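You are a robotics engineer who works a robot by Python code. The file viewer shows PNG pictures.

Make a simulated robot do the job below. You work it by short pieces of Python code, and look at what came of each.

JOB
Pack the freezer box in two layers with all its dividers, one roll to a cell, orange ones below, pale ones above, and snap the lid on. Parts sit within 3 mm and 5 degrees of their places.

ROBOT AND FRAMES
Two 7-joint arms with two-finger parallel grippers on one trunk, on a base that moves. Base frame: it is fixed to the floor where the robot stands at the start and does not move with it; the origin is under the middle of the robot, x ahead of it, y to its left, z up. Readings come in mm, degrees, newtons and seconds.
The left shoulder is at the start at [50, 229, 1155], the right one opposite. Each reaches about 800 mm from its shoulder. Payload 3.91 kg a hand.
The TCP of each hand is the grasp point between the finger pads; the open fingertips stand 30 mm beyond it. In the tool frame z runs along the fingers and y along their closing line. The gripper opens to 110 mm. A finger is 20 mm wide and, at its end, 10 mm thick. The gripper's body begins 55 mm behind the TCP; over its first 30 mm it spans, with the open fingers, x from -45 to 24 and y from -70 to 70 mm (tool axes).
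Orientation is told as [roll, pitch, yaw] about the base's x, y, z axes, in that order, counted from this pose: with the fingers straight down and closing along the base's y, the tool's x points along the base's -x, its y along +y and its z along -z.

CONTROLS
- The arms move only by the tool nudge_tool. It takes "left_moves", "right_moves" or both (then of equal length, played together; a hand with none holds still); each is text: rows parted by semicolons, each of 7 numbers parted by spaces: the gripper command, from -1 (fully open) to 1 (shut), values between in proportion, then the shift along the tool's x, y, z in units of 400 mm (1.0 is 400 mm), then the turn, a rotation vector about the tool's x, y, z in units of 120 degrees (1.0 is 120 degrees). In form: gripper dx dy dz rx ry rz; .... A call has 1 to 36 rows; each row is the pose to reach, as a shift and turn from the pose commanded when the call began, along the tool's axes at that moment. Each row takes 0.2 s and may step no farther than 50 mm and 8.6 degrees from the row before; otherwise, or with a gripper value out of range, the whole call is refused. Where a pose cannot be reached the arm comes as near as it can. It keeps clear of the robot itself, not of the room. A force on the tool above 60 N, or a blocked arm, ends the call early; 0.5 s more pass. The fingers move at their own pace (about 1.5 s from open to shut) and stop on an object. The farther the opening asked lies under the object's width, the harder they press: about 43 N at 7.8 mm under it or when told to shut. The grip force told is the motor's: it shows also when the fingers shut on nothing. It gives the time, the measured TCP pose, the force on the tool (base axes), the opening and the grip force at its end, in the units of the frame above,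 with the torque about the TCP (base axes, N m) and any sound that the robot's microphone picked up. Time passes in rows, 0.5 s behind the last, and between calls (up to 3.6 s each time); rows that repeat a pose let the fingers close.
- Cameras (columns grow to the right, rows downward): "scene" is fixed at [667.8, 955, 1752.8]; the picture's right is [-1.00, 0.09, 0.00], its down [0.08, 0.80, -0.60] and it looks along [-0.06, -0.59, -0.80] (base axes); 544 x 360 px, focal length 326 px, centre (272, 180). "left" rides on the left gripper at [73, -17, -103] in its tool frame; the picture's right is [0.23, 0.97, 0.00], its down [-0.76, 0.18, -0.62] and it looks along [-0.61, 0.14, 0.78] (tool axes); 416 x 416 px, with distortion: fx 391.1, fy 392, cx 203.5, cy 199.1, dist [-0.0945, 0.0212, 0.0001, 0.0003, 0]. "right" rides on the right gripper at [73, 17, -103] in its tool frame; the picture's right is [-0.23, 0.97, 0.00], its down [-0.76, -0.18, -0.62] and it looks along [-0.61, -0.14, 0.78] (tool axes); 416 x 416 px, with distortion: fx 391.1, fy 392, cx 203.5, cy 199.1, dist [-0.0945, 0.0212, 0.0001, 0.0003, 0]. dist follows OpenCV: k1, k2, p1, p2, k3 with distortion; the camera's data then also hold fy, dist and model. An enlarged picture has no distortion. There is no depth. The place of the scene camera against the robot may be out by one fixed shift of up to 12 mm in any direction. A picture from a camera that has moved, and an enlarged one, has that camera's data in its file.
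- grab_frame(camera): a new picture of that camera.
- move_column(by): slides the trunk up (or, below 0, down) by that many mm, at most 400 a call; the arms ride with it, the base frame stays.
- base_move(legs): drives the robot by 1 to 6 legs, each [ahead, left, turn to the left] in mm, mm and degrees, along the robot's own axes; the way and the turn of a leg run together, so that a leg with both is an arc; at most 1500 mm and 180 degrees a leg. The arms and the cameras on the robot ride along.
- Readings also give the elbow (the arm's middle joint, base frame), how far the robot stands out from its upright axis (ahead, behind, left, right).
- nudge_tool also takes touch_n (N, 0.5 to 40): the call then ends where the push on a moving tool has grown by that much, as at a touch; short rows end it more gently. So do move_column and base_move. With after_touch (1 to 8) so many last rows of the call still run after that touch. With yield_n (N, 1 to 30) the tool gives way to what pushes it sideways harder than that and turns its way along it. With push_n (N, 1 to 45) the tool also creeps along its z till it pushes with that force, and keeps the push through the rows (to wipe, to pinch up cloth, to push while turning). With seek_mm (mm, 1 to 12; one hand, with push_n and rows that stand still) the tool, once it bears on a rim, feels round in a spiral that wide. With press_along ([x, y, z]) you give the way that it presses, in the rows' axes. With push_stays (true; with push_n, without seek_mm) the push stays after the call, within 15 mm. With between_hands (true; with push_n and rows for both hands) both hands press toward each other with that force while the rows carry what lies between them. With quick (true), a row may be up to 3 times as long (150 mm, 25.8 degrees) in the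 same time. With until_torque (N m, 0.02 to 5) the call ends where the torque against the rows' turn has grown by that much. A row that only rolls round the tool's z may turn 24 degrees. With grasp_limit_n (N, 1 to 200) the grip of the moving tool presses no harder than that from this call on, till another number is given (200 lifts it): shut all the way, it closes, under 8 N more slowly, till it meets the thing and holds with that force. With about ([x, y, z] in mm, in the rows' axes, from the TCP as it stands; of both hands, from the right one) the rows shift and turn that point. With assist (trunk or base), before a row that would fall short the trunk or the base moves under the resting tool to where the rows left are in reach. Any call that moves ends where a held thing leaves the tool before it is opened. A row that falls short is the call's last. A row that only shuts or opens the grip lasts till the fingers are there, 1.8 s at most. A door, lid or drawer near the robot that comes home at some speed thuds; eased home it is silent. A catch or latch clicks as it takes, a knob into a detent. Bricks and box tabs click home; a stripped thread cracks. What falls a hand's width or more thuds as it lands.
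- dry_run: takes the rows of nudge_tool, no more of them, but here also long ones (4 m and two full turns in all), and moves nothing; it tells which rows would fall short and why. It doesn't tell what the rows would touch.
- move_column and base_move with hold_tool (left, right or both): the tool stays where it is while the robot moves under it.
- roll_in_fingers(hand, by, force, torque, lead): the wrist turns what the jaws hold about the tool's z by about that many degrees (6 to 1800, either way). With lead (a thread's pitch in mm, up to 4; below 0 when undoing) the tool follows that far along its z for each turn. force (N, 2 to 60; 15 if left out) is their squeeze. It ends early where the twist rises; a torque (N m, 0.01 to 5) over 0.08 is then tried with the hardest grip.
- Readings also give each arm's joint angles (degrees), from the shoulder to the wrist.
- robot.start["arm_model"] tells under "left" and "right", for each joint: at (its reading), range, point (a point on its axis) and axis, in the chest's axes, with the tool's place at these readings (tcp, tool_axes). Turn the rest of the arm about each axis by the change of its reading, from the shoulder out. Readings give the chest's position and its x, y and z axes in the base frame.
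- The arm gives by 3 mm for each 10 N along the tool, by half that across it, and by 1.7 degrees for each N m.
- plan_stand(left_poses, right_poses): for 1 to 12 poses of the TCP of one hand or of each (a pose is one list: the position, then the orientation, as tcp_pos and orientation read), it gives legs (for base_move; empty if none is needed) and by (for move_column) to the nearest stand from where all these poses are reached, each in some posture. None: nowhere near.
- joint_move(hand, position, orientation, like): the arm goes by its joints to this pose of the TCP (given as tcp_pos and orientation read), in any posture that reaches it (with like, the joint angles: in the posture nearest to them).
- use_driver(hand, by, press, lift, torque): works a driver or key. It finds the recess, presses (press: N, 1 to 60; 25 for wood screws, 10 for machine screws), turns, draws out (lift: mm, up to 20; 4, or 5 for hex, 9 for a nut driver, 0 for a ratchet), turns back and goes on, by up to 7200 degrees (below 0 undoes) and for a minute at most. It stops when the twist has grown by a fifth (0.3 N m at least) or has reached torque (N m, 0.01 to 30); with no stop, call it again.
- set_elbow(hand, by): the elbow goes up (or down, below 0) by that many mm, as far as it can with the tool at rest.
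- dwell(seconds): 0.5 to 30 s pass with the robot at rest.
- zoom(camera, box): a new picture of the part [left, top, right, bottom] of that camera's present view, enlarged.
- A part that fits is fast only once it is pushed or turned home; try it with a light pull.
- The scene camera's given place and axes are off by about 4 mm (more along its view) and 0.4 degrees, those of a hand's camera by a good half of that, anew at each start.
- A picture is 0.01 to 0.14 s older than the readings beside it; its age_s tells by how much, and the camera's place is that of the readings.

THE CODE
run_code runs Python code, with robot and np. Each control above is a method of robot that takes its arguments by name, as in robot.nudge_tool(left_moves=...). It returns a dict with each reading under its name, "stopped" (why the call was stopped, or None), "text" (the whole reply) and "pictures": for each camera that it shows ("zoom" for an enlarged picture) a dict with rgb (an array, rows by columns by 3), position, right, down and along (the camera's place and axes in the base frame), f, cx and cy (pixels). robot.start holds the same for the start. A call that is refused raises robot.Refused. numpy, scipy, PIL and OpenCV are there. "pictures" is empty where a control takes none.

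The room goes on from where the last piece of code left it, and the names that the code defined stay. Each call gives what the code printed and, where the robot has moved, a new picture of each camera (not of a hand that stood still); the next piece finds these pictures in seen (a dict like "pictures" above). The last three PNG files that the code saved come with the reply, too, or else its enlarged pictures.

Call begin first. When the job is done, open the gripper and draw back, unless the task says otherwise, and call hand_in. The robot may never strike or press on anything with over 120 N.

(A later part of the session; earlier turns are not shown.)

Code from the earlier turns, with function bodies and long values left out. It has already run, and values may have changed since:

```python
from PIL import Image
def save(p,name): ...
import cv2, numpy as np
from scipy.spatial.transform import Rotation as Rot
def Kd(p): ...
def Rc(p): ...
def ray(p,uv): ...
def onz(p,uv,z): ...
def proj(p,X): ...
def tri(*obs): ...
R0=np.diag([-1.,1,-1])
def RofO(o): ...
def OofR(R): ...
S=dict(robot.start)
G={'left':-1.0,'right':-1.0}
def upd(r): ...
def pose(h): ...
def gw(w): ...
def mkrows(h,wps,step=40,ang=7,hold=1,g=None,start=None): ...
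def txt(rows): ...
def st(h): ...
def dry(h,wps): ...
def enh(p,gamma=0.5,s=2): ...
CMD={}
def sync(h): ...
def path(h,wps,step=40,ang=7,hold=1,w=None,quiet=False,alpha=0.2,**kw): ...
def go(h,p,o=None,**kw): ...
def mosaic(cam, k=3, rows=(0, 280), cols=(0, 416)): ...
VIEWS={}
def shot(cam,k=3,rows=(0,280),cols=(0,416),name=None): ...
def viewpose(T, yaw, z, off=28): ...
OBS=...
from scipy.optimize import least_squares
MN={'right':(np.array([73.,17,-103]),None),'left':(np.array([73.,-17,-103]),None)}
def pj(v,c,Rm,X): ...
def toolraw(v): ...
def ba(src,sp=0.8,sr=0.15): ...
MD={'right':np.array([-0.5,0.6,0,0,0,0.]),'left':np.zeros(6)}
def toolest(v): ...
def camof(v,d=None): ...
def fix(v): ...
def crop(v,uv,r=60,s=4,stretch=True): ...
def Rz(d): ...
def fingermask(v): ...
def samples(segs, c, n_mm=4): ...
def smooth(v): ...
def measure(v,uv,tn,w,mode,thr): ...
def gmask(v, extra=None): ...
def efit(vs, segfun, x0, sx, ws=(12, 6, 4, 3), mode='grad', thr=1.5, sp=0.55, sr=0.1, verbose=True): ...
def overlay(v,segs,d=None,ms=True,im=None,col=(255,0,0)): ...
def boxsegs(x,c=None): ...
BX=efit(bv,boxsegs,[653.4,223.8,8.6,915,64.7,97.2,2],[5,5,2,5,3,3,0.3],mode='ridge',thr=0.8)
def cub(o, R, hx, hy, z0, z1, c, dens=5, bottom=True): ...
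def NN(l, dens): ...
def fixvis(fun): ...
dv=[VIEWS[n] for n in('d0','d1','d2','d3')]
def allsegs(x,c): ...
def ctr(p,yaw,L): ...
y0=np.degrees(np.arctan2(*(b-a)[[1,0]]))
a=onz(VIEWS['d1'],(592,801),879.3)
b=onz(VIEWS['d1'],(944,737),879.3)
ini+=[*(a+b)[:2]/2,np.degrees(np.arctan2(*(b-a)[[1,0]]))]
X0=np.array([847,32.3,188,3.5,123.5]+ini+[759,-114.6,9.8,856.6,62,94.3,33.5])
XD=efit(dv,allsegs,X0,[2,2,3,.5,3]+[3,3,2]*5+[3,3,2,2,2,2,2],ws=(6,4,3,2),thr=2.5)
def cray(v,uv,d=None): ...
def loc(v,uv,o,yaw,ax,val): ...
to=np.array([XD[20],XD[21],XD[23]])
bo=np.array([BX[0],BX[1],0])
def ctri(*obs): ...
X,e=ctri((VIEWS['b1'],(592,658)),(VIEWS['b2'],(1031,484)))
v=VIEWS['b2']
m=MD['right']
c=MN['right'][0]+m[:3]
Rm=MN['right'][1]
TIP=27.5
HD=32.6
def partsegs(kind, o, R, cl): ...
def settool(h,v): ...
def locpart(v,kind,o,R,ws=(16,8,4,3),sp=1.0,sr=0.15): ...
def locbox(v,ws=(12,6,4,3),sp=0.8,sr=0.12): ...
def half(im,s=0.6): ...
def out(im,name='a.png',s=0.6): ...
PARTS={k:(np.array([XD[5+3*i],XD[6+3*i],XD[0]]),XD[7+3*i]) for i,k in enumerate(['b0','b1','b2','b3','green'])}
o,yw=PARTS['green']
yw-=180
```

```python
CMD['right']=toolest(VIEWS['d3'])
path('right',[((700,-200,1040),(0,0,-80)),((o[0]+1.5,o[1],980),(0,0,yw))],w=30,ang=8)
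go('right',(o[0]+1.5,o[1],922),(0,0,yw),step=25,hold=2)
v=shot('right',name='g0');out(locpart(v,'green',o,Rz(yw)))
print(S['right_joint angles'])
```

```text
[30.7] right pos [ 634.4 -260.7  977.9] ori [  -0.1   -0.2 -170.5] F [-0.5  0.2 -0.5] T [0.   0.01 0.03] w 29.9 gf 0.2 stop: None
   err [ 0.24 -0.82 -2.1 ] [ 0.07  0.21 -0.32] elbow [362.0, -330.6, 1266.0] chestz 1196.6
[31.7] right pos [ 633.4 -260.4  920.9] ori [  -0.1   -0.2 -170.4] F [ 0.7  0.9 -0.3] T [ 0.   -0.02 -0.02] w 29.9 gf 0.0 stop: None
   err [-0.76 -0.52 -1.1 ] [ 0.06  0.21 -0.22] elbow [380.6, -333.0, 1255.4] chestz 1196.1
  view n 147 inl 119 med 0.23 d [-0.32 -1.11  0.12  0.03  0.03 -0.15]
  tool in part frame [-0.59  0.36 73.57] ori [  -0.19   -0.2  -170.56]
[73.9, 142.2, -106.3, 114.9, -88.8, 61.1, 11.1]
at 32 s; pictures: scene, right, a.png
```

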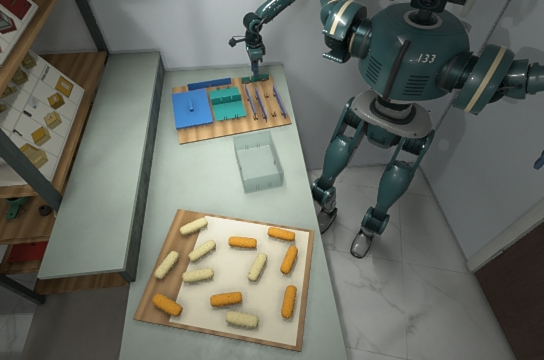

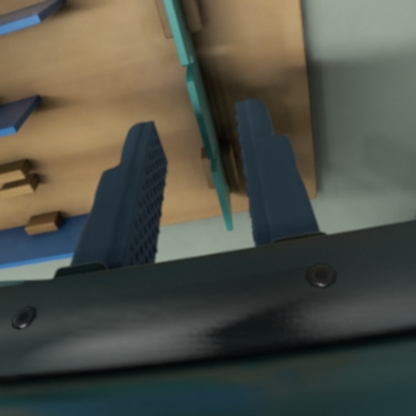

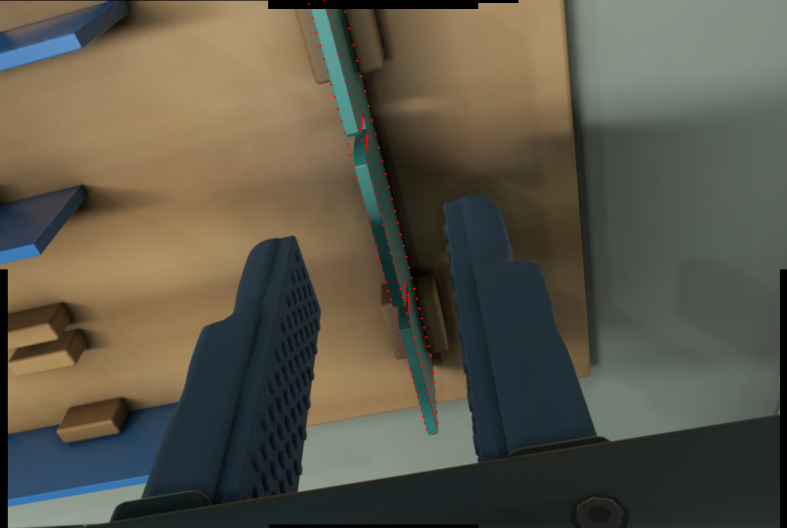

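```python
Rp=Rz(yw);tgt=o+Rp@np.array([1.5,0,HD-18+TIP])
go('right',tgt,(0,0,yw),step=12,hold=2,touch_n=6)
v=shot('right',name='g1');out(locpart(v,'green',o,Rp))
```

```text
[33.5] right pos [ 630.9 -259.3  890.6] ori [  -0.1   -0.2 -169.9] F [-0.7  0.1 -0.5] T [-0.03 -0.01 -0.03] w 29.9 gf 0.0 stop: None
   err [-0.29  0.83  1.83] [0.06 0.21 0.28] elbow [401.4, -333.3, 1256.9] chestz 1194.1
  view n 132 inl 108 med 0.26 d [-0.42 -1.78 -0.33  0.13  0.04 -0.13]
  tool in part frame [ 1.5   0.35 43.87] ori [  -0.27   -0.18 -170.06]
at 34 s; pictures: scene, right, a.png
```

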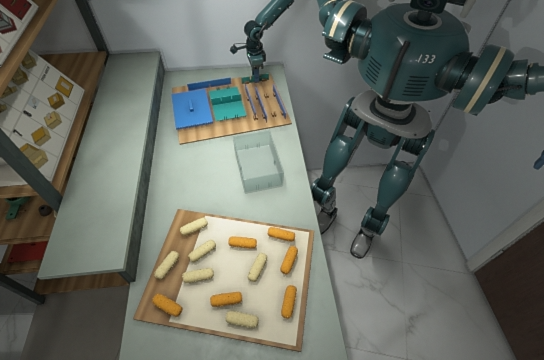

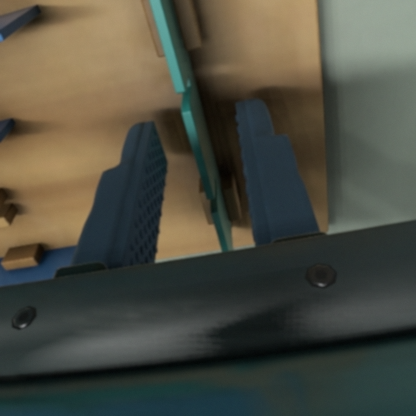

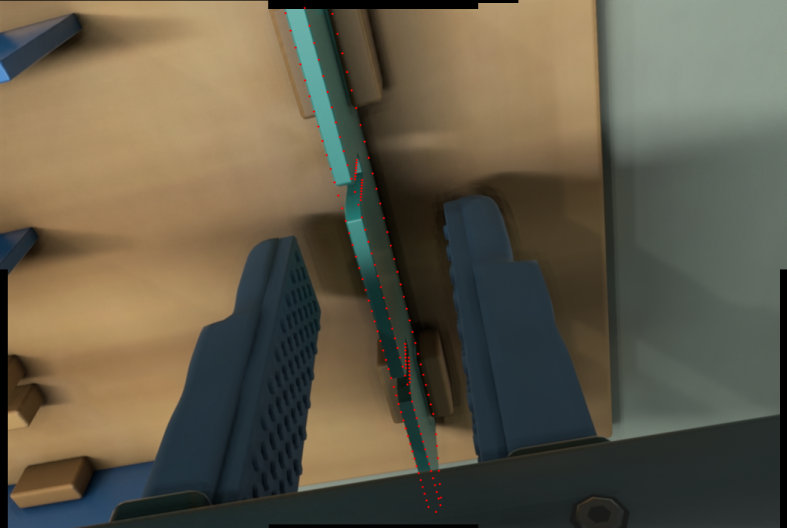

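```python
def grip(h,w,n=1,**kw):
    G[h]=gw(w)
    r=upd(robot.nudge_tool(**{h+'_moves':txt([[G[h],0,0,0,0,0,0]]*n)},**kw));st(h);return r
def rel(h,dp,**kw): return go(h,CMD[h][0]+np.array(dp,float),**kw)
for uv in [(336/.6,185/.6),(350/.6,183/.6),(346/.6,221/.6),(360/.6,219/.6)]: print(loc(v,uv,o,yw,2,HD))
rel('right',(0,0,-1.5),hold=1)
grip('right',0,n=4,grasp_limit_n=35)
v2=shot('right',name='g2',cols=(130,290));
rel('right',(0,0,25),step=8);rel('right',(0,0,70),step=25,hold=2)
v3=shot('right',name='g3',cols=(130,290));out(np.hstack([v2['rgb'],v3['rgb']]),s=1)
```

```text
[-24.97  -1.32  32.6 ]
[-24.78   1.09  32.6 ]
[-18.13  -1.39  32.6 ]
[-17.95   1.11  32.6 ]
[34.1] right pos [ 630.6 -259.8  888.4] ori [  -0.1   -0.2 -169.9] F [ 0.4 -0.1  0.1] T [ 0.02  0.02 -0.01] w 29.9 gf 0.0 stop: None
   err [-0.65  0.67 -0.64] [-0.17 -0.01  0.16] elbow [401.5, -330.8, 1256.8] chestz 1194.0
[35.6] right pos [ 630.5 -260.   888.4] ori [  -0.1    0.2 -169.9] F [-0.7 -0.8  0.2] T [ 0.   -0.02  0.01] w 2.1 gf 43.1 stop: None
[36.8] right pos [ 630.8 -259.5  912.7] ori [  -0.1    0.2 -169.9] F [-0.4  0.2 -0.4] T [0.   0.02 0.01] w 2.1 gf 43.5 stop: None
   err [-0.32  0.84 -1.21] [-0.07 -0.41  0.13] elbow [390.4, -333.2, 1273.1] chestz 1194.0
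[38.3] right pos [ 629.1 -261.6  985.8] ori [  -0.1    0.2 -169.9] F [-0.4  0.2 -0.4] T [-0.03  0.01  0.  ] w 2.1 gf 43.2 stop: None
   err [-1.96 -1.43  2.13] [-0.05 -0.32  0.1 ] elbow [382.9, -300.8, 1344.5] chestz 1197.3
at 38 s; pictures: scene, right, a.png
```

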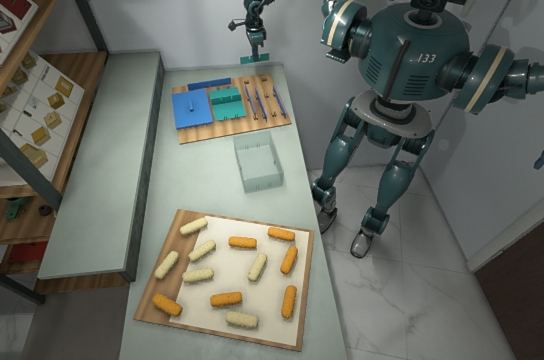

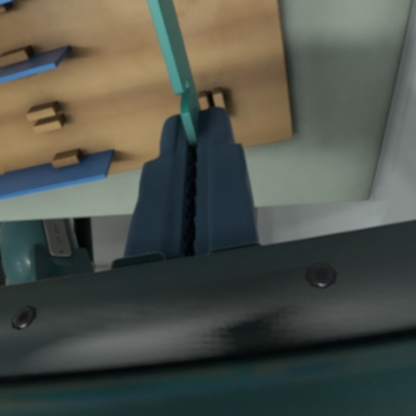

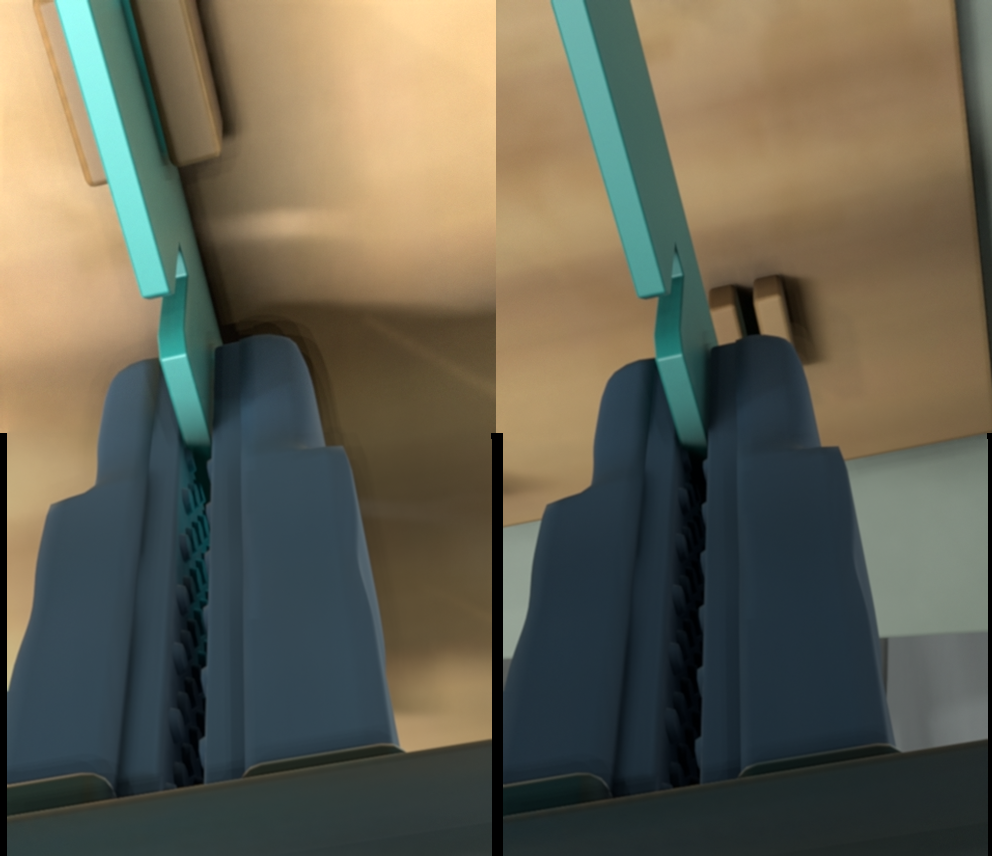

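```python
def partsegs(kind,o,R,cl):
    L=187.3 if kind=='blue' else 123.6 if kind=='green' else 124.7
    c=o+R@cl;T=lambda *a:o+R@np.array(a,float);H=HD if kind!='tray' else 33.05
    segs=[(A,B,r,n*2 if n>8 else n) for A,B,r,n in cub(o,R,L/2,1.47,0,H,c)]
    s=1 if cl[1]>0 else -1
    for x0 in ([0] if kind=='blue' else [-21.55,21.55]):
        za,zb=(5,14) if kind=='blue' else (19,27)
        for t in(-1,1):
            segs.append((T(x0+t*2.0,s*1.47,za),T(x0+t*2.0,s*1.47,zb),0,5))
            if kind!='blue': segs.append((T(x0+t*3.43,-.6,H),T(x0+t*3.43,.6,H),0,4))
    if kind=='tray': segs+=cub(o,R,62.36,94.47,-3,0,c,bottom=False)
    return segs
def inhand(v,kind,tp,sx=(0.7,0.5,0.7,0.5,0.5,0.5)):
    # tp: TCP in the part's frame; part axes = tool axes flipped (R0). Returns (origin, axes) of part in tool frame
    p,R=v.get('tool') or toolest(v);c=camof(v)[0]
    def P(x):
        Rp=R0.T@Rot.from_rotvec(np.radians(x[3:])).as_matrix();return -Rp@np.array(x[:3]),Rp
    o0,Rp0=P(np.r_[tp,0,0,0]);cl=(R@Rp0).T@(c-(p+R@o0))
    fun=lambda x,c:partsegs(kind,p+R@P(x)[0],R@P(x)[1],cl)
    x=efit([v],fun,np.r_[tp,0,0,0],sx,ws=(8,4,3),thr=2.5,sp=1e-3,sr=1e-3);print('  in hand: tcp in part',x[:3],'rot',x[3:])
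    return P(x),fun(x,c)
BO=lambda:np.array([BX[0],BX[1],0])
def toolfor(ih,po,pR):
    R=pR@ih[1].T;return po-R@ih[0],R
FLOOR=841.5
IH,sg=inhand(v3,'green',[1.5,0,42.4])
path('right',[((640,-150,1010),None),((BX[0],BX[1],1010),(0,0,BX[2]-180))],hold=0)
p,R=toolfor(IH,BO()+[0,0,917+12],Rz(BX[2]-180))
go('right',p,R,step=20,hold=2)
v=shot('right',name='g4');im=locbox(v);IH,sg=inhand(v,'green',[1.5,0,42.4]);out(overlay(v,sg,im=im,col=(255,255,0)))
```

```text
view n 48 inl 35 med 0.46 d [-0. -0.  0.  0. -0. -0.]
  in hand: tcp in part [ 1.79  0.47 42.43] rot [ 0.16 -0.05  0.23]
[41.3] right pos [ 654.1  225.1 1007.1] ori [   0.5    0.  -170.9] F [-0.3  0.5  0.2] T [-0.05  0.05  0.  ] w 2.1 gf 43.2 stop: None
   err [ 0.98  1.17 -2.9 ] [-0.49 -0.08  0.35] elbow [662.9, -58.4, 1105.3] chestz 1197.7
[42.1] right pos [649.9 222.2 969.9] ori [  -0.1    0.2 -171.5] F [ 0.6 -0.4  0.3] T [ 0.   -0.01 -0.01] w 2.1 gf 42.5 stop: None
   err [-1.52 -0.99 -1.53] [-0.04 -0.15 -0.02] elbow [664.5, -73.5, 1104.9] chestz 1196.8
  view n 19 inl 19 med 0.13 d [ 0.54 -0.85 -1.06 -0.03 -0.01  0.  ]
  tool in box frame [ -1.91  -0.62 968.31] ori [  -0.05    0.22 -171.44]
  view n 50 inl 49 med 0.33 d [-0. -0.  0.  0.  0. -0.]
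  in hand: tcp in part [ 1.78  0.53 42.42] rot [ 0.19 -0.02  0.14]
at 42 s; pictures: scene, right, a.png
```

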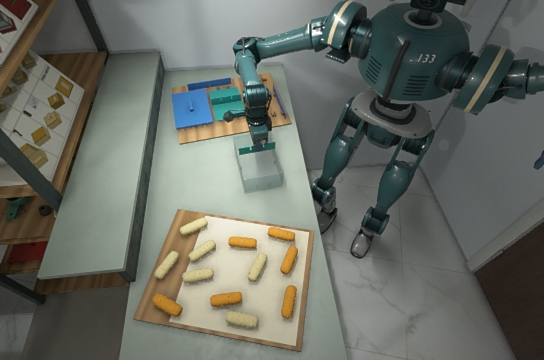

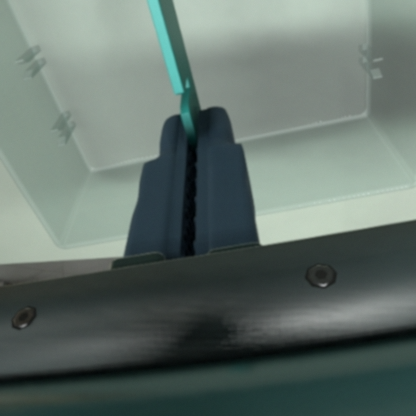

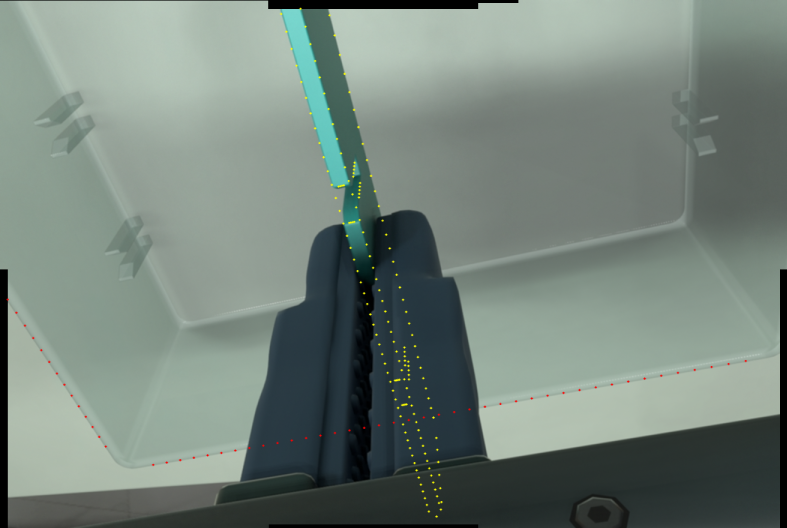

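```python
def lowerto(h,zb,yawoff=-180,dxy=(0,0),**kw):
    p,R=toolfor(IH,BO()+Rz(BX[2])@np.array([dxy[0],dxy[1],0])+[0,0,zb],Rz(BX[2]+yawoff))
    return go(h,p,R,**kw)
lowerto('right',920,step=5,hold=1,touch_n=4)
lowerto('right',905,step=3,hold=1,touch_n=4)
if not S['stopped']: lowerto('right',872,step=8,hold=2,touch_n=4)
v=shot('right',name='g5');fix(v)
print(Rz(BX[2]).T@(toolest(v)[0]-BO()))
out(v['rgb'])
save(robot.zoom(camera='scene',box=[215,128,305,198])['pictures']['zoom'],'b.png')
```

```text
[42.9] right pos [649.8 224.8 964.3] ori [   0.     0.1 -171.5] F [-0.5 -0.4 -0.1] T [ 0.02  0.01 -0.05] w 2.1 gf 43.6 stop: None
   err [-1.64  1.66  1.88] [-0.18 -0.1  -0.11] elbow [662.3, -70.6, 1105.0] chestz 1196.8
[44.6] right pos [650.1 223.5 948.3] ori [  -0.1    0.1 -171.5] F [ 0.5  0.1 -1.3] T [ 0.01  0.04 -0.01] w 2.1 gf 43.3 stop: None
   err [-1.34  0.36  0.88] [-0.08 -0.09 -0.11] elbow [662.4, -71.7, 1100.4] chestz 1196.8
[46.5] right pos [652.3 224.  914.6] ori [   0.     0.2 -171.5] F [-1.  -0.1  0.3] T [0.01 0.02 0.03] w 2.1 gf 42.8 stop: None
   err [0.86 0.86 0.18] [-0.16 -0.2  -0.11] elbow [657.5, -74.9, 1091.9] chestz 1196.8
[ -0.37   1.08 914.39]
at 47 s; pictures: scene, right, a.png, b.png
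```

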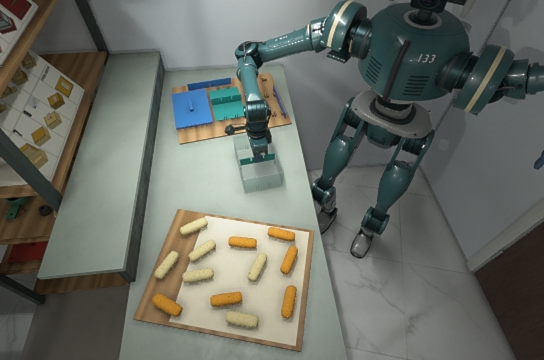

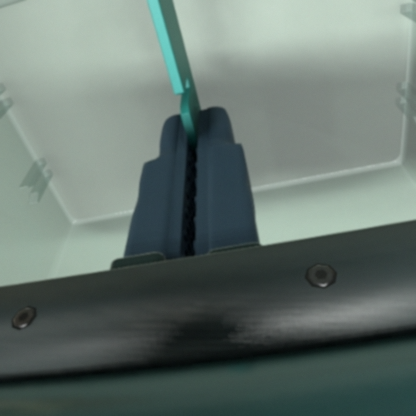

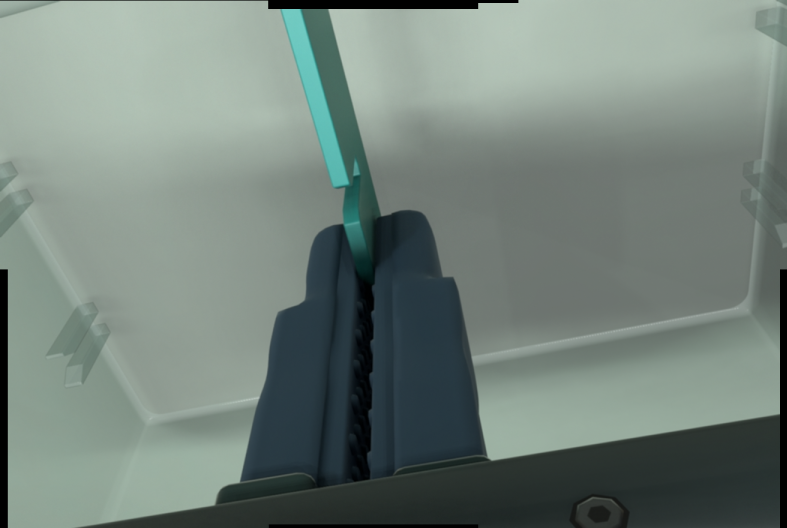

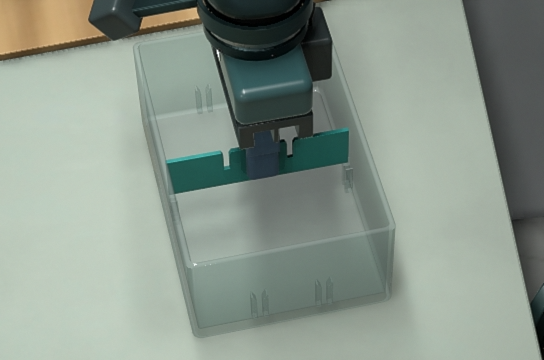

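```python
for uv in [(150/.6,422/.6),(749/.6,309/.6)]: print(loc(v,uv,BO(),BX[2],2,841.5))
print('ref',loc(VIEWS['g4'],(184/.6,324/.6),BO(),BX[2],2,841.5),loc(VIEWS['g4'],(686/.6,221/.6),BO(),BX[2],2,841.5))
lowerto('right',855,step=2,hold=1,touch_n=5)
if not S['stopped']: lowerto('right',837,step=1.5,hold=2,touch_n=6)
```

```text
[-64.5   96.54 841.5 ]
[-63.8  -95.67 841.5 ]
ref [-62.88  94.31 841.5 ] [-62.81 -96.58 841.5 ]
[48.7] right pos [652.4 223.5 897.7] ori [   0.    -0.2 -171.3] F [0.7 0.3 0.2] T [-0.03  0.01 -0.01] w 2.1 gf 43.1 stop: None
   err [0.96 0.36 0.28] [-0.22  0.19  0.09] elbow [653.6, -78.1, 1084.2] chestz 1196.8
[51.6] right pos [649.2 223.  886.3] ori [   0.    -0.1 -171.2] F [-0.4 -0.2  1.2] T [-0.02 -0.08  0.02] w 2.1 gf 42.7 stop: stopped in row 12 (right hand): the force on the tool changed by as much as was asked; the commanded pose now lies on the row's line, as far along as the tool got
   err [-2.24 -0.14  6.88] [-0.21  0.09  0.19] elbow [652.6, -74.6, 1077.9] chestz 1196.8
at 52 s; pictures: scene, right
```

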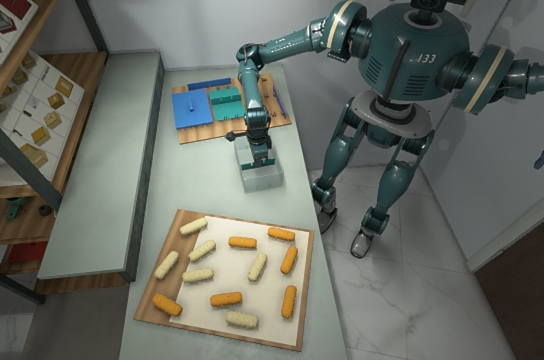

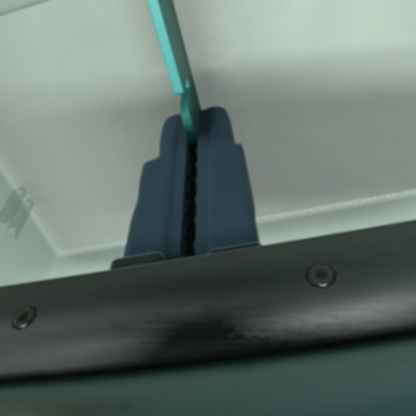

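```python
rel('right',(0,0,-3),step=1,hold=4,alpha=0)
print(S['text'])
save(robot.zoom(camera='scene',box=[215,135,305,195])['pictures']['zoom'],'b.png')
```

```text
[53.1] right pos [649.  223.1 885.8] ori [   0.     0.3 -171.3] F [-1.2 -4.5  8.7] T [-0.03 -0.21  0.08] w 2.1 gf 42.7 stop: None
   err [-0.2  0.1  2.5] [ 0.06 -0.4  -0.1 ] elbow [651.9, -80.4, 1077.6] chestz 1196.3
time: 53.1
left_tcp_pos: [38.2, 611.9, 1252.6]
left_orientation: [0.0, -0.1, 50.1]
left_force: [-0.2, 0.3, 0.2]
left_mean force: [0.4, -0.05, 0.17]
left_wrist_torque: [0.02, -0.03, 0.01]
left_width: 110.2
left_grip_force: 0.0
left_joint angles: [6.0, 118.0, 16.9, 99.0, 122.6, -106.1, 16.5]
left_elbow: [-188.7, 439.8, 1348.7]
right_tcp_pos: [649.0, 223.1, 885.8]
right_orientation: [0.0, 0.3, -171.3]
right_force: [-1.2, -4.5, 8.7]
right_mean force: [-1.42, -4.28, 8.08]
right_wrist_torque: [-0.03, -0.21, 0.08]
right_width: 2.1
right_grip_force: 42.7
right_joint angles: [47.9, 56.2, -59.0, 106.3, -112.7, 90.8, 85.1]
right_elbow: [651.9, -80.4, 1077.6]
right joints allow a turn about the tool's z of: [90.0, -260.0]
trunk travel left (down, up): [-417.0, 86.0]
robot x, y, heading: [159.0, 77.3, 50.4]
stands out: [491.0, 295.0, 568.0, 549.0]
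chest position: [159.5, 78.9, 1196.3]
chest axes: [[0.6404, 0.7681, 0.001], [-0.7681, 0.6404, -0.0003], [-0.0009, -0.0006, 1.0]]
at 53 s; pictures: scene, b.png
```

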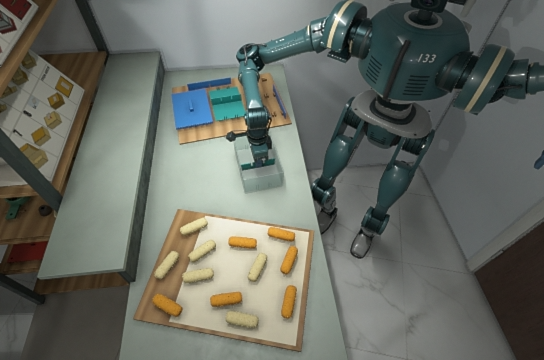

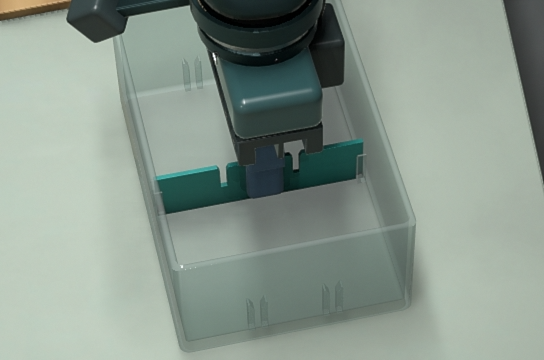

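```python
rel('right',(0,0,2.5),step=2,hold=1,alpha=0)
grip('right',20,n=3)
rel('right',(0,0,45),step=15,hold=0)
go('right',viewpose((650,222,865),-171,1040),(0,0,-171),w=110,hold=4)
v=shot('right',name='g6')
def rebox(vs,ws=(12,6,4,3)):
    global BX
    x=efit(vs,boxsegs,BX,[3,3,1.5,.3,.01,.01,.01],ws=ws,mode='ridge',thr=0.8);print('box',x,'moved',x[:4]-BX[:4]);return x
x=rebox([v])
def fitpart(vs,kind,o,yaw,sx=(2,2,2,1,1,1),ws=(12,6,4,3)):
    def P(x): return np.array(x[:3]),Rz(yaw)@Rot.from_rotvec(np.radians(x[3:])).as_matrix()
    cls={}
    def fun(x,c):
        return partsegs(kind,*P(x),Rz(yaw).T@(c-o))
    for v in vs:
        if 'd' in v and np.any(v['d']): settool(v['cam'],v) if False else None
    x=efit(vs,fun,np.r_[o,0,0,0],sx,ws=ws,thr=2.5,sp=1e-3,sr=1e-3)
    return x,fun
BX=x;settool('right',v)
xg,fun=fitpart([v],'green',BO()+[0,0,843],BX[2]);print('green in box',Rz(BX[2]).T@(xg[:3]-BO()),xg[3:])
out(overlay(v,fun(xg,camof(v)[0]),im=overlay(v,boxsegs(BX))),s=0.8)
```

```text
[53.8] right pos [649.2 223.1 886. ] ori [  -0.1    0.2 -171.3] F [-0.2 -0.5  2.7] T [ 0.01 -0.19  0.03] w 2.1 gf 43.3 stop: None
   err [0.  0.1 0.2] [ 0.14 -0.28 -0.1 ] elbow [649.7, -78.7, 1080.0] chestz 1196.1
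[55.0] right pos [650.7 224.  885.4] ori [   0.     0.  -171.3] F [-0.9  0.6  0.4] T [ 0.02 -0.01 -0.02] w 19.7 gf 0.0 stop: None
[56.0] right pos [649.1 223.2 932.3] ori [   0.     0.1 -171.3] F [0.4 0.4 0.4] T [ 0.   -0.01 -0.01] w 19.7 gf 0.2 stop: None
   err [-0.1  0.2  1.5] [ 0.03 -0.2  -0.1 ] elbow [656.7, -77.1, 1096.1] chestz 1196.2
[57.7] right pos [ 725.2  228.4 1039.3] ori [  -0.1   -0.1 -171.3] F [ 0.2 -0.5 -0.2] T [0.02 0.   0.01] w 109.6 gf 0.1 stop: None
   err [ 1.31 -5.3  -0.7 ] [ 0.08  0.11 -0.3 ] elbow [676.6, -56.2, 1145.0] chestz 1193.9
  view n 108 inl 101 med 0.08 d [ 0.01 -0.02 -0.12  0.01  0.04  0.  ]
box [652.81 224.42   8.72 914.94  65.26  97.66   1.93] moved [-0.31  0.49 -0.03  0.04]
  view n 172 inl 153 med 0.16 d [ 0. -0. -0. -0. -0.  0.]
green in box [ -0.19   0.47 843.16] [-0.15  0.18  0.11]
at 58 s; pictures: scene, right, a.png
```

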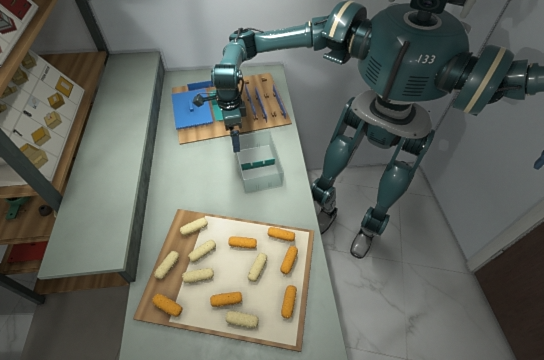

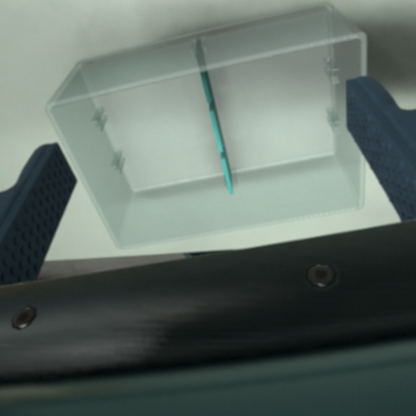

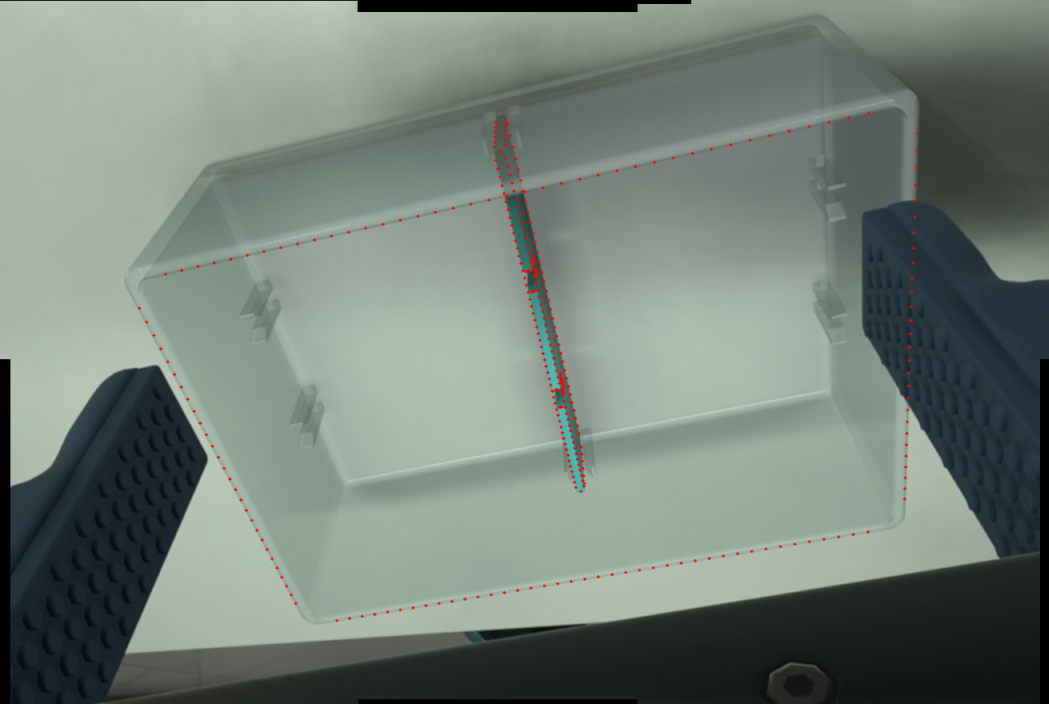

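```python
FLOOR=843.0
XG=xg.copy()
OFF=-19.0
def hover_part(name,yw,kind='blue',tp=None,w=26):
    o=PARTS[name][0];Rp=Rz(yw)
    tp=np.array(tp,float)
    go('right',o+Rp@(tp+[0,0,75]),(0,0,yw),w=w,hold=1,ang=8)
    go('right',o+Rp@(tp+[0,0,30]),(0,0,yw),step=20,hold=3)
    v=shot('right',name=name+'_h');im=locpart(v,kind,o,Rp);out(im)
    return o,Rp
# part x runs along the heading yw, the camera sits at part -x, so the TCP goes to +x of the notch
TPB=np.array([21.0,0,HD-16.5+TIP])
yw=PARTS['b0'][1]-180
o,Rp=hover_part('b0',yw,tp=TPB)
```

```text
[61.0] right pos [ 812.  -240.   962.4] ori [  -0.3   -0.1 -169.9] F [-0.5  0.5 -1. ] T [0.   0.03 0.03] w 26.0 gf 0.0 stop: None
   err [ 1.02  1.62 -2.87] [0.28 0.15 0.21] elbow [534.6, -284.1, 1259.4] chestz 1198.5
[62.3] right pos [ 812.3 -239.2  918.1] ori [  -0.2   -0.1 -169.9] F [-0.3 -0.4 -1. ] T [-0.02 -0.02 -0.02] w 26.0 gf 0.0 stop: None
   err [ 1.32  2.42 -2.17] [0.18 0.13 0.21] elbow [548.8, -277.3, 1246.7] chestz 1198.5
  view n 134 inl 120 med 0.22 d [-0.11 -0.83  0.01  0.06  0.01 -0.01]
  tool in part frame [18.43 -2.   72.16] ori [  -0.3    -0.11 -169.96]
at 62 s; pictures: scene, right, a.png
```

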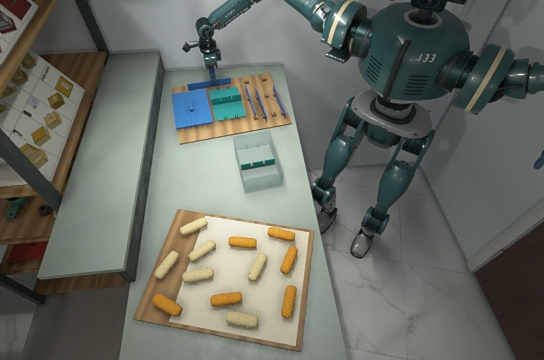

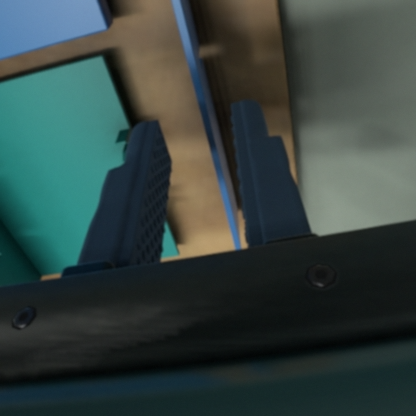

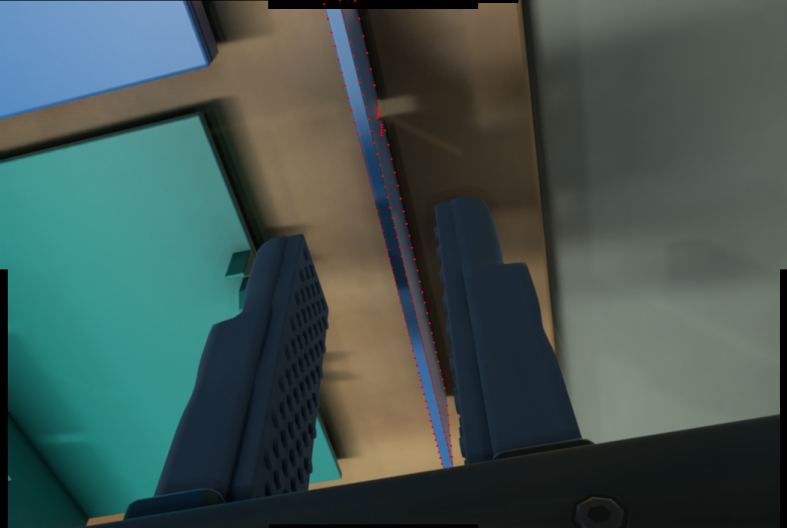

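```python
PARTS['tray']=(np.array([XD[20],XD[21],XD[23]]),XD[22])
ONB=['b0','b1','b2','b3','tray']
def boardsegs(c):
    segs=[]
    for k in ONB:
        o,y=PARTS[k];R=Rz(y);segs+=partsegs('tray' if k=='tray' else 'blue',o,R,R.T@(c-o))
    return segs
def locboard(v,o,Rp,ws=(14,8,4,3)):
    c=camof(v)[0];sg=boardsegs(c)
    efit([v],lambda x,c:sg,[0],[1],ws=ws,thr=2.5,sp=1.0,sr=0.15)
    T=settool(v['cam'],v);tp=Rp.T@(T[0]-o);print('  tool in part frame',tp,'ori',OofR(T[1]))
    return overlay(v,sg),tp
im,tp=locboard(v:=VIEWS['b0_h'],o,Rp)
go('right',o+Rp@(TPB+[0,0,28]),(0,0,yw),step=5,hold=1)
go('right',o+Rp@TPB,(0,0,yw),step=8,hold=3,touch_n=4)
v=shot('right',name='b0_g');im,tp=locboard(v,o,Rp);out(im)
```

```text
view n 156 inl 139 med 0.24 d [ 0.2   0.07 -0.38 -0.01  0.02 -0.01]
  tool in part frame [17.97 -2.83 71.76] ori [  -0.23   -0.13 -169.96]
[62.9] right pos [ 809.5 -242.3  919.9] ori [   0.5    0.3 -169.9] F [-0.2 -1.3  0.2] T [-0.02 -0.03 -0.02] w 26.0 gf 0.1 stop: None
   err [-1.48 -0.68  1.63] [-0.44 -0.38  0.21] elbow [546.3, -281.4, 1249.0] chestz 1198.5
[64.7] right pos [ 809.8 -243.3  892.3] ori [   0.4    0.3 -169.9] F [0.7 0.1 0.7] T [-0.03  0.    0.01] w 26.0 gf 0.0 stop: None
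   err [-1.18 -1.68  2.03] [-0.34 -0.36  0.21] elbow [555.3, -277.5, 1237.0] chestz 1197.5
  view n 128 inl 108 med 0.26 d [ 0.03 -0.73 -0.76  0.03  0.02 -0.04]
  tool in part frame [21.6   1.17 45.21] ori [   0.35    0.26 -169.99]
at 65 s; pictures: scene, right, a.png
```

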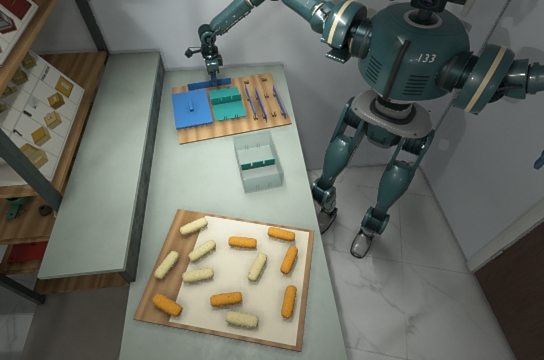

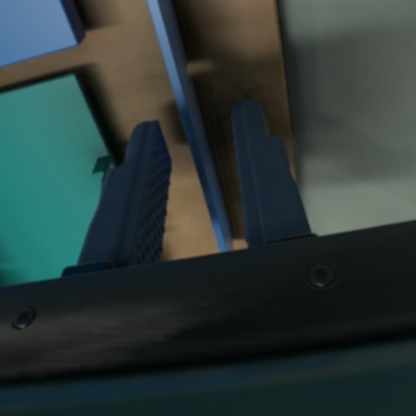

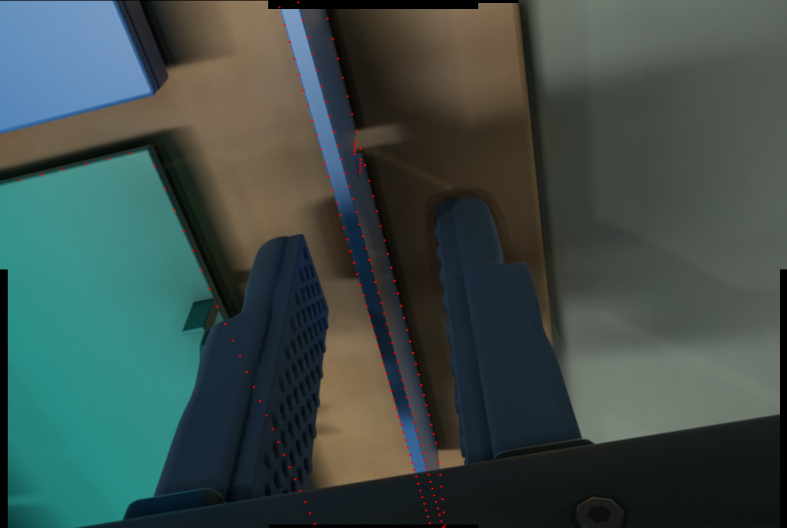

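```python
go('right',o+Rp@(TPB+[0.5,0.2,0.5]),(0,0,yw),step=2,hold=3)
v=shot('right',name='b0_g2');im,tp=locboard(v,o,Rp)
grip('right',0,n=4)
rel('right',(0,0,15),step=8);rel('right',(0,0,85),step=25,hold=2)
v3=shot('right',name='b0_l',cols=(130,290));IH,sg=inhand(v3,'blue',[tp[0],0.4,tp[2]],sx=(.3,.5,.5,.5,.5,.4));out(np.hstack([v3['rgb'],overlay(v3,sg)]),s=0.8)
```

```text
[65.6] right pos [ 811.1 -240.7  891.8] ori [  -0.2   -0.1 -170.5] F [-0.1 -0.9 -0.4] T [ 0.02  0.   -0.02] w 26.0 gf 0.0 stop: None
   err [0.57 1.2  1.03] [ 0.18  0.13 -0.39] elbow [555.8, -274.0, 1239.5] chestz 1197.5
  view n 82 inl 48 med 0.8 d [-0.48  0.4   0.59 -0.14  0.   -0.08]
  tool in part frame [20.78 -2.03 45.67] ori [  -0.11   -0.12 -170.59]
[67.4] right pos [ 811.1 -240.6  891.8] ori [  -0.2   -0.1 -170.5] F [0.5 0.1 0.1] T [ 0.   -0.02  0.  ] w 1.8 gf 43.3 stop: None
[68.3] right pos [ 809.4 -242.1  905.9] ori [  -0.2   -0.1 -170.5] F [-0.2  0.  -0.5] T [0.   0.   0.02] w 1.8 gf 43.0 stop: None
   err [-1.46 -2.52 -1.44] [ 0.09 -0.    0.09] elbow [551.3, -274.9, 1247.4] chestz 1197.5
[69.6] right pos [ 810.8 -240.2  991.6] ori [  -0.2   -0.1 -170.5] F [ 0.2 -0.4  0.2] T [ 0.   -0.01  0.01] w 1.8 gf 43.0 stop: None
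   err [ 0.23 -0.12 -0.45] [ 0.07 -0.    0.07] elbow [525.0, -287.7, 1264.0] chestz 1194.6
  view n 45 inl 33 med 0.3 d [ 0. -0. -0.  0.  0. -0.]
  in hand: tcp in part [20.79  0.69 45.65] rot [0.25 0.03 0.18]
at 70 s; pictures: scene, right, a.png
```

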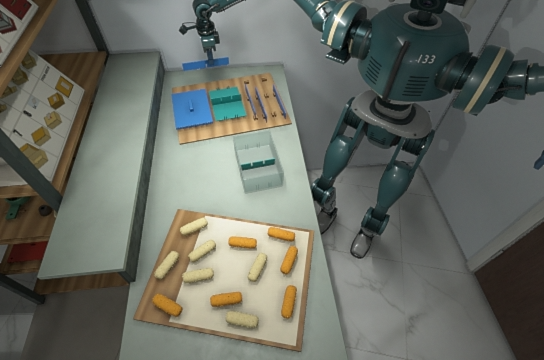

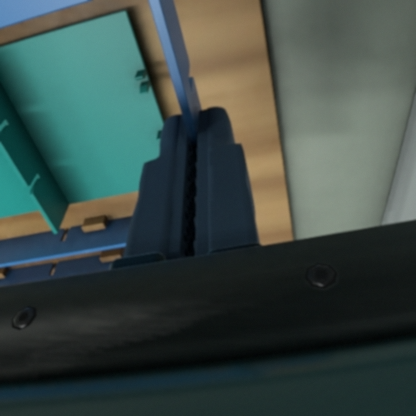

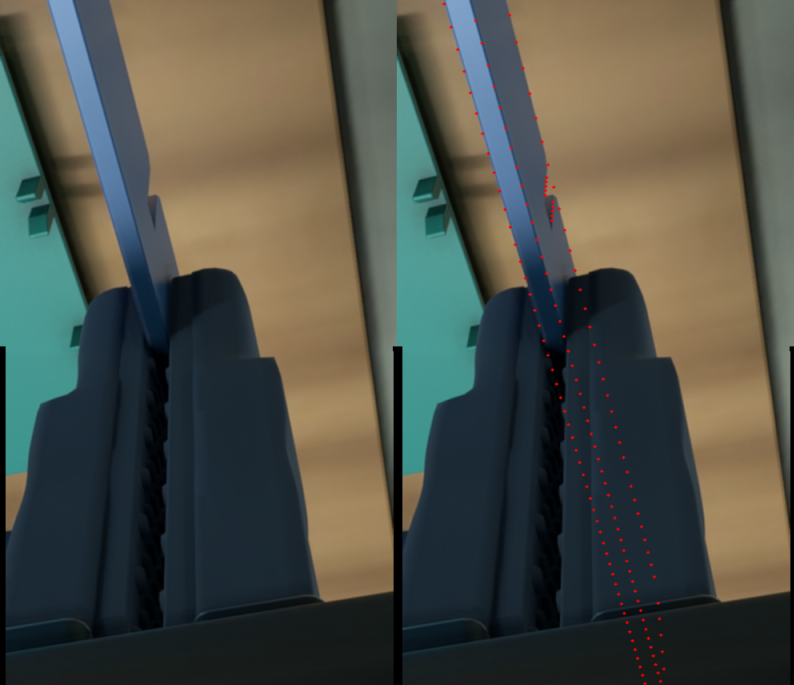

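```python
_ps=partsegs
def partsegs(kind,o,R,cl):
    segs=_ps(kind,o,R,cl)
    if kind=='blue' and abs(cl[1])<30:
        T=lambda *a:o+R@np.array(a,float);s=1 if cl[1]>0 else -1;t=1 if cl[0]<0 else -1
        segs.append((T(t*3.43,s*0.3,0),T(t*3.43,s*1.1,0),0,6))
    return segs
IH,sg=inhand(v3,'blue',[21.0,0.5,45.4],sx=(1,.5,.4,.5,.3,.4))
Image.fromarray(crop(dict(rgb=overlay(v3,sg)),(190,250),50,5)).save('b.png')
TP=-IH[1].T@IH[0]
SL=21.55
def boxpose(zb,dxy,yawoff): return toolfor(IH,BO()+Rz(BX[2])@np.array([dxy[0],dxy[1],0])+[0,0,zb],Rz(BX[2]+yawoff))
def partinbox():
    p,R=CMD['right'];B=Rz(BX[2]);po=B.T@(p+R@IH[0]-BO());Rr=B.T@R@IH[1]
    e=Rot.from_matrix(Rr).as_euler('xyz',degrees=True);print('  PART in box',po,'rpy',e);return po,e
p,R=boxpose(917+50,(SL,0),-90)
path('right',[((740,-50,1020),(0,0,-125)),(p,R)],hold=0)
p,R=boxpose(917+25,(SL,0),-90);go('right',p,R,step=10,hold=3)
v=shot('right',name='p1');im=locbox(v);partinbox();out(im)
```

```text
view n 50 inl 37 med 0.39 d [-0. -0.  0.  0.  0. -0.]
  in hand: tcp in part [21.23  0.62 45.4 ] rot [0.29 0.09 0.2 ]
[72.9] right pos [ 675.9  207.8 1009.5] ori [ -0.2   0.1 -81.2] F [-0.6 -0.2 -0.3] T [-0.02  0.    0.01] w 1.8 gf 42.8 stop: None
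   err [-2.04  1.   -2.9 ] [ 0.2  -0.06  0.28] elbow [668.6, -86.2, 1139.1] chestz 1199.5
[74.1] right pos [675.6 205.  985. ] ori [ -0.2   0.2 -81.3] F [-0.2 -0.7 -0.3] T [0.01 0.03 0.01] w 1.8 gf 43.1 stop: None
   err [-2.34 -1.8  -2.4 ] [ 0.3  -0.04  0.18] elbow [663.8, -93.9, 1129.5] chestz 1199.5
  view n 33 inl 33 med 0.08 d [ 0.2   0.03 -0.9  -0.02 -0.03 -0.03]
  tool in box frame [ 20.65 -21.32 985.39] ori [ -0.22   0.16 -81.36]
  PART in box [ 20.04   0.11 940.08] rpy [  0.07   0.25 -89.88]
at 74 s; pictures: scene, right, b.png, a.png
```

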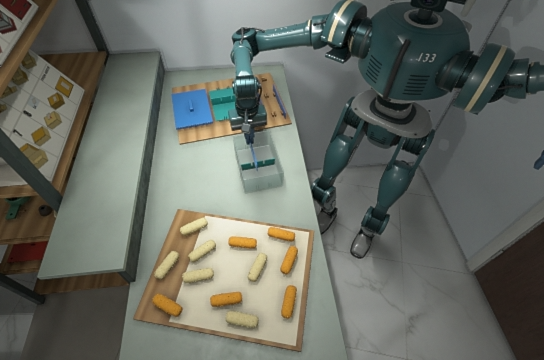

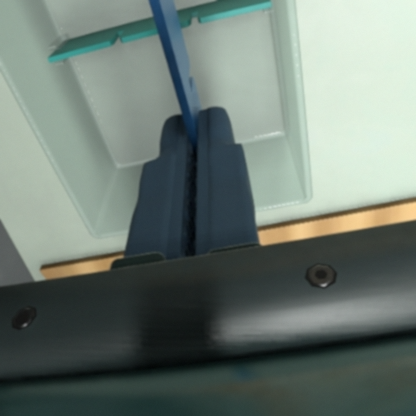

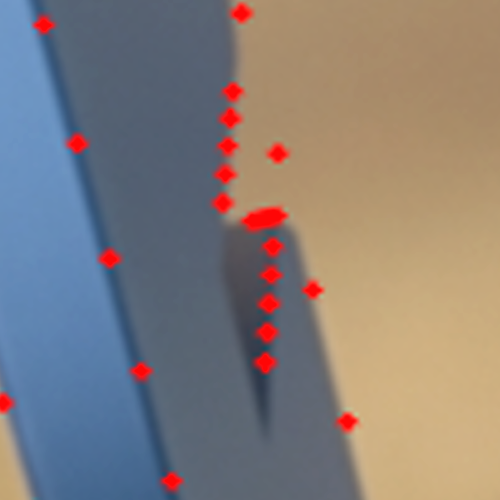

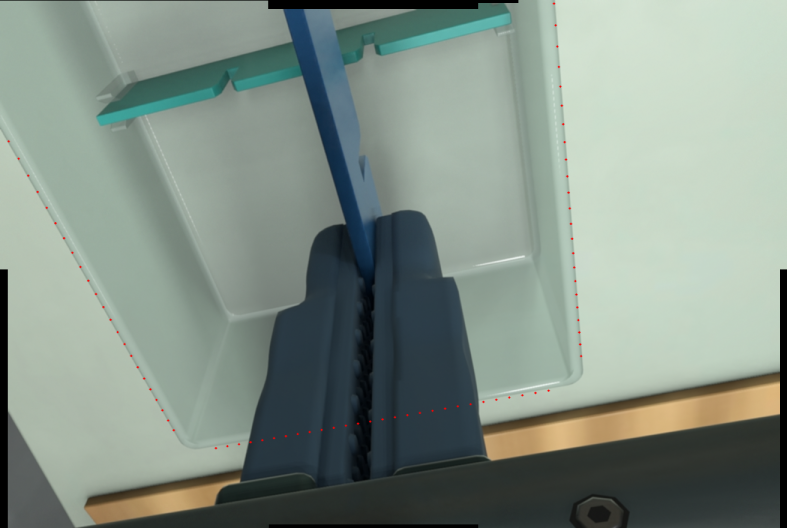

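```python
def efit(vs,segfun,x0,sx,ws=(12,6,4,3),mode=None,thr=None,sp=0.55,sr=0.1,verbose=True):
    x0=np.array(x0,float);sx=np.array(sx,float);nx=len(x0);y=np.r_[x0,np.zeros(6*len(vs))]
    for v in vs:
        if 'mask' not in v: gmask(v)
    for w in ws:
        ms=[];cs=[]
        for i,v in enumerate(vs):
            c,Rm=camof(v,y[nx+6*i:nx+6*i+6]);sg=segfun(y[:nx],c);P,D,I=samples(sg,c);cs.append(c)
            isr=np.array([s[2]!=0 for s in sg])[I]
            uv=pj(v,c,Rm,P);tn=pj(v,c,Rm,P+D*0.5)-uv;tn/=np.linalg.norm(tn,axis=1)[:,None]
            q,nn,ok=measure(v,uv,tn,w,'grad',2.5)
            if isr.any():
                q2,_,ok2=measure(v,uv[isr],tn[isr],w,'ridge',0.7);q[isr]=q2;ok[isr]=ok2
            ok&=((P-c)@Rm[:,2]>20);ms.append((q,nn,ok))
        def f(y,raw=False):
            res=[(y[:nx]-x0)/sx];rr=[]
            for i,v in enumerate(vs):
                d=y[nx+6*i:nx+6*i+6];c,Rm=camof(v,d);P,D,I=samples(segfun(y[:nx],cs[i]),c);q,nn,ok=ms[i]
                e=((pj(v,c,Rm,P)-q)*nn).sum(1)[ok];rr.append(e);k=max(0.7,w/5)
                res+=[d[:3]/sp,d[3:]/sr,np.sign(e)*k*np.sqrt(np.log1p((e/k)**2))/1.5]
            return rr if raw else np.concatenate(res)
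        s=least_squares(f,y,max_nfev=15,x_scale=np.r_[np.minimum(sx,1),np.tile([1,1,1,.2,.2,.2],len(vs))]);y=s.x
    rr=f(y,True)
    for i,v in enumerate(vs):
        v['d']=y[nx+6*i:nx+6*i+6];v['ms']=ms[i]
        if verbose: print('  view n',len(rr[i]),'inl',int((abs(rr[i])<1).sum()),'med',round(float(np.median(abs(rr[i]))),2) if len(rr[i]) else None,'d',v['d'])
    return y[:nx]
INBOX=[('green',Rz(BX[2]).T@(XG[:3]-BO()),Rot.from_rotvec(np.radians(XG[3:])).as_matrix())]
def scenesegs(c):
    sg=boxsegs(BX);B=Rz(BX[2])
    for kind,o,R in INBOX:
        o=BO()+B@o;R=B@R;sg=sg+partsegs(kind,o,R,R.T@(c-o))
    return sg
def maskheld(v,kind):
    gmask(v);p,R=v.get('tool') or toolest(v);c,Rm=camof(v);L={'blue':187.3,'green':123.6}[kind]/2
    P=np.array([(x,y,z) for x in(-L,L) for y in(-1.5,1.5) for z in(0,HD)])@(R@IH[1]).T+p+R@IH[0]
    mk=np.zeros(v['mask'].shape,np.uint8);cv2.fillConvexPoly(mk,cv2.convexHull(pj(v,c,Rm,P).astype(np.int32)),1)
    v['mask']|=cv2.dilate(mk,np.ones((15,15),np.uint8))>0
def locbox(v,held=None,ws=(18,10,5,3),sp=0.9,sr=0.12):
    if held: maskheld(v,held)
    sg=scenesegs(camof(v)[0])
    efit([v],lambda x,c:sg,[0],[1],ws=ws,sp=sp,sr=sr)
    T=settool(v['cam'],v);print('  tool in box frame',Rz(BX[2]).T@(T[0]-BO()),'ori',OofR(T[1]))
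    return overlay(v,sg)
v.pop('tool');im=locbox(v,'blue');partinbox();out(im,s=0.8)
```

```text
view n 181 inl 174 med 0.27 d [ 0.37 -0.51 -0.96 -0.17 -0.    0.1 ]
  tool in box frame [ 20.73 -21.88 985.33] ori [ -0.27   0.01 -81.23]
  PART in box [ 20.03  -0.57 939.96] rpy [  0.01   0.1  -89.75]
at 74 s; pictures: a.png
```

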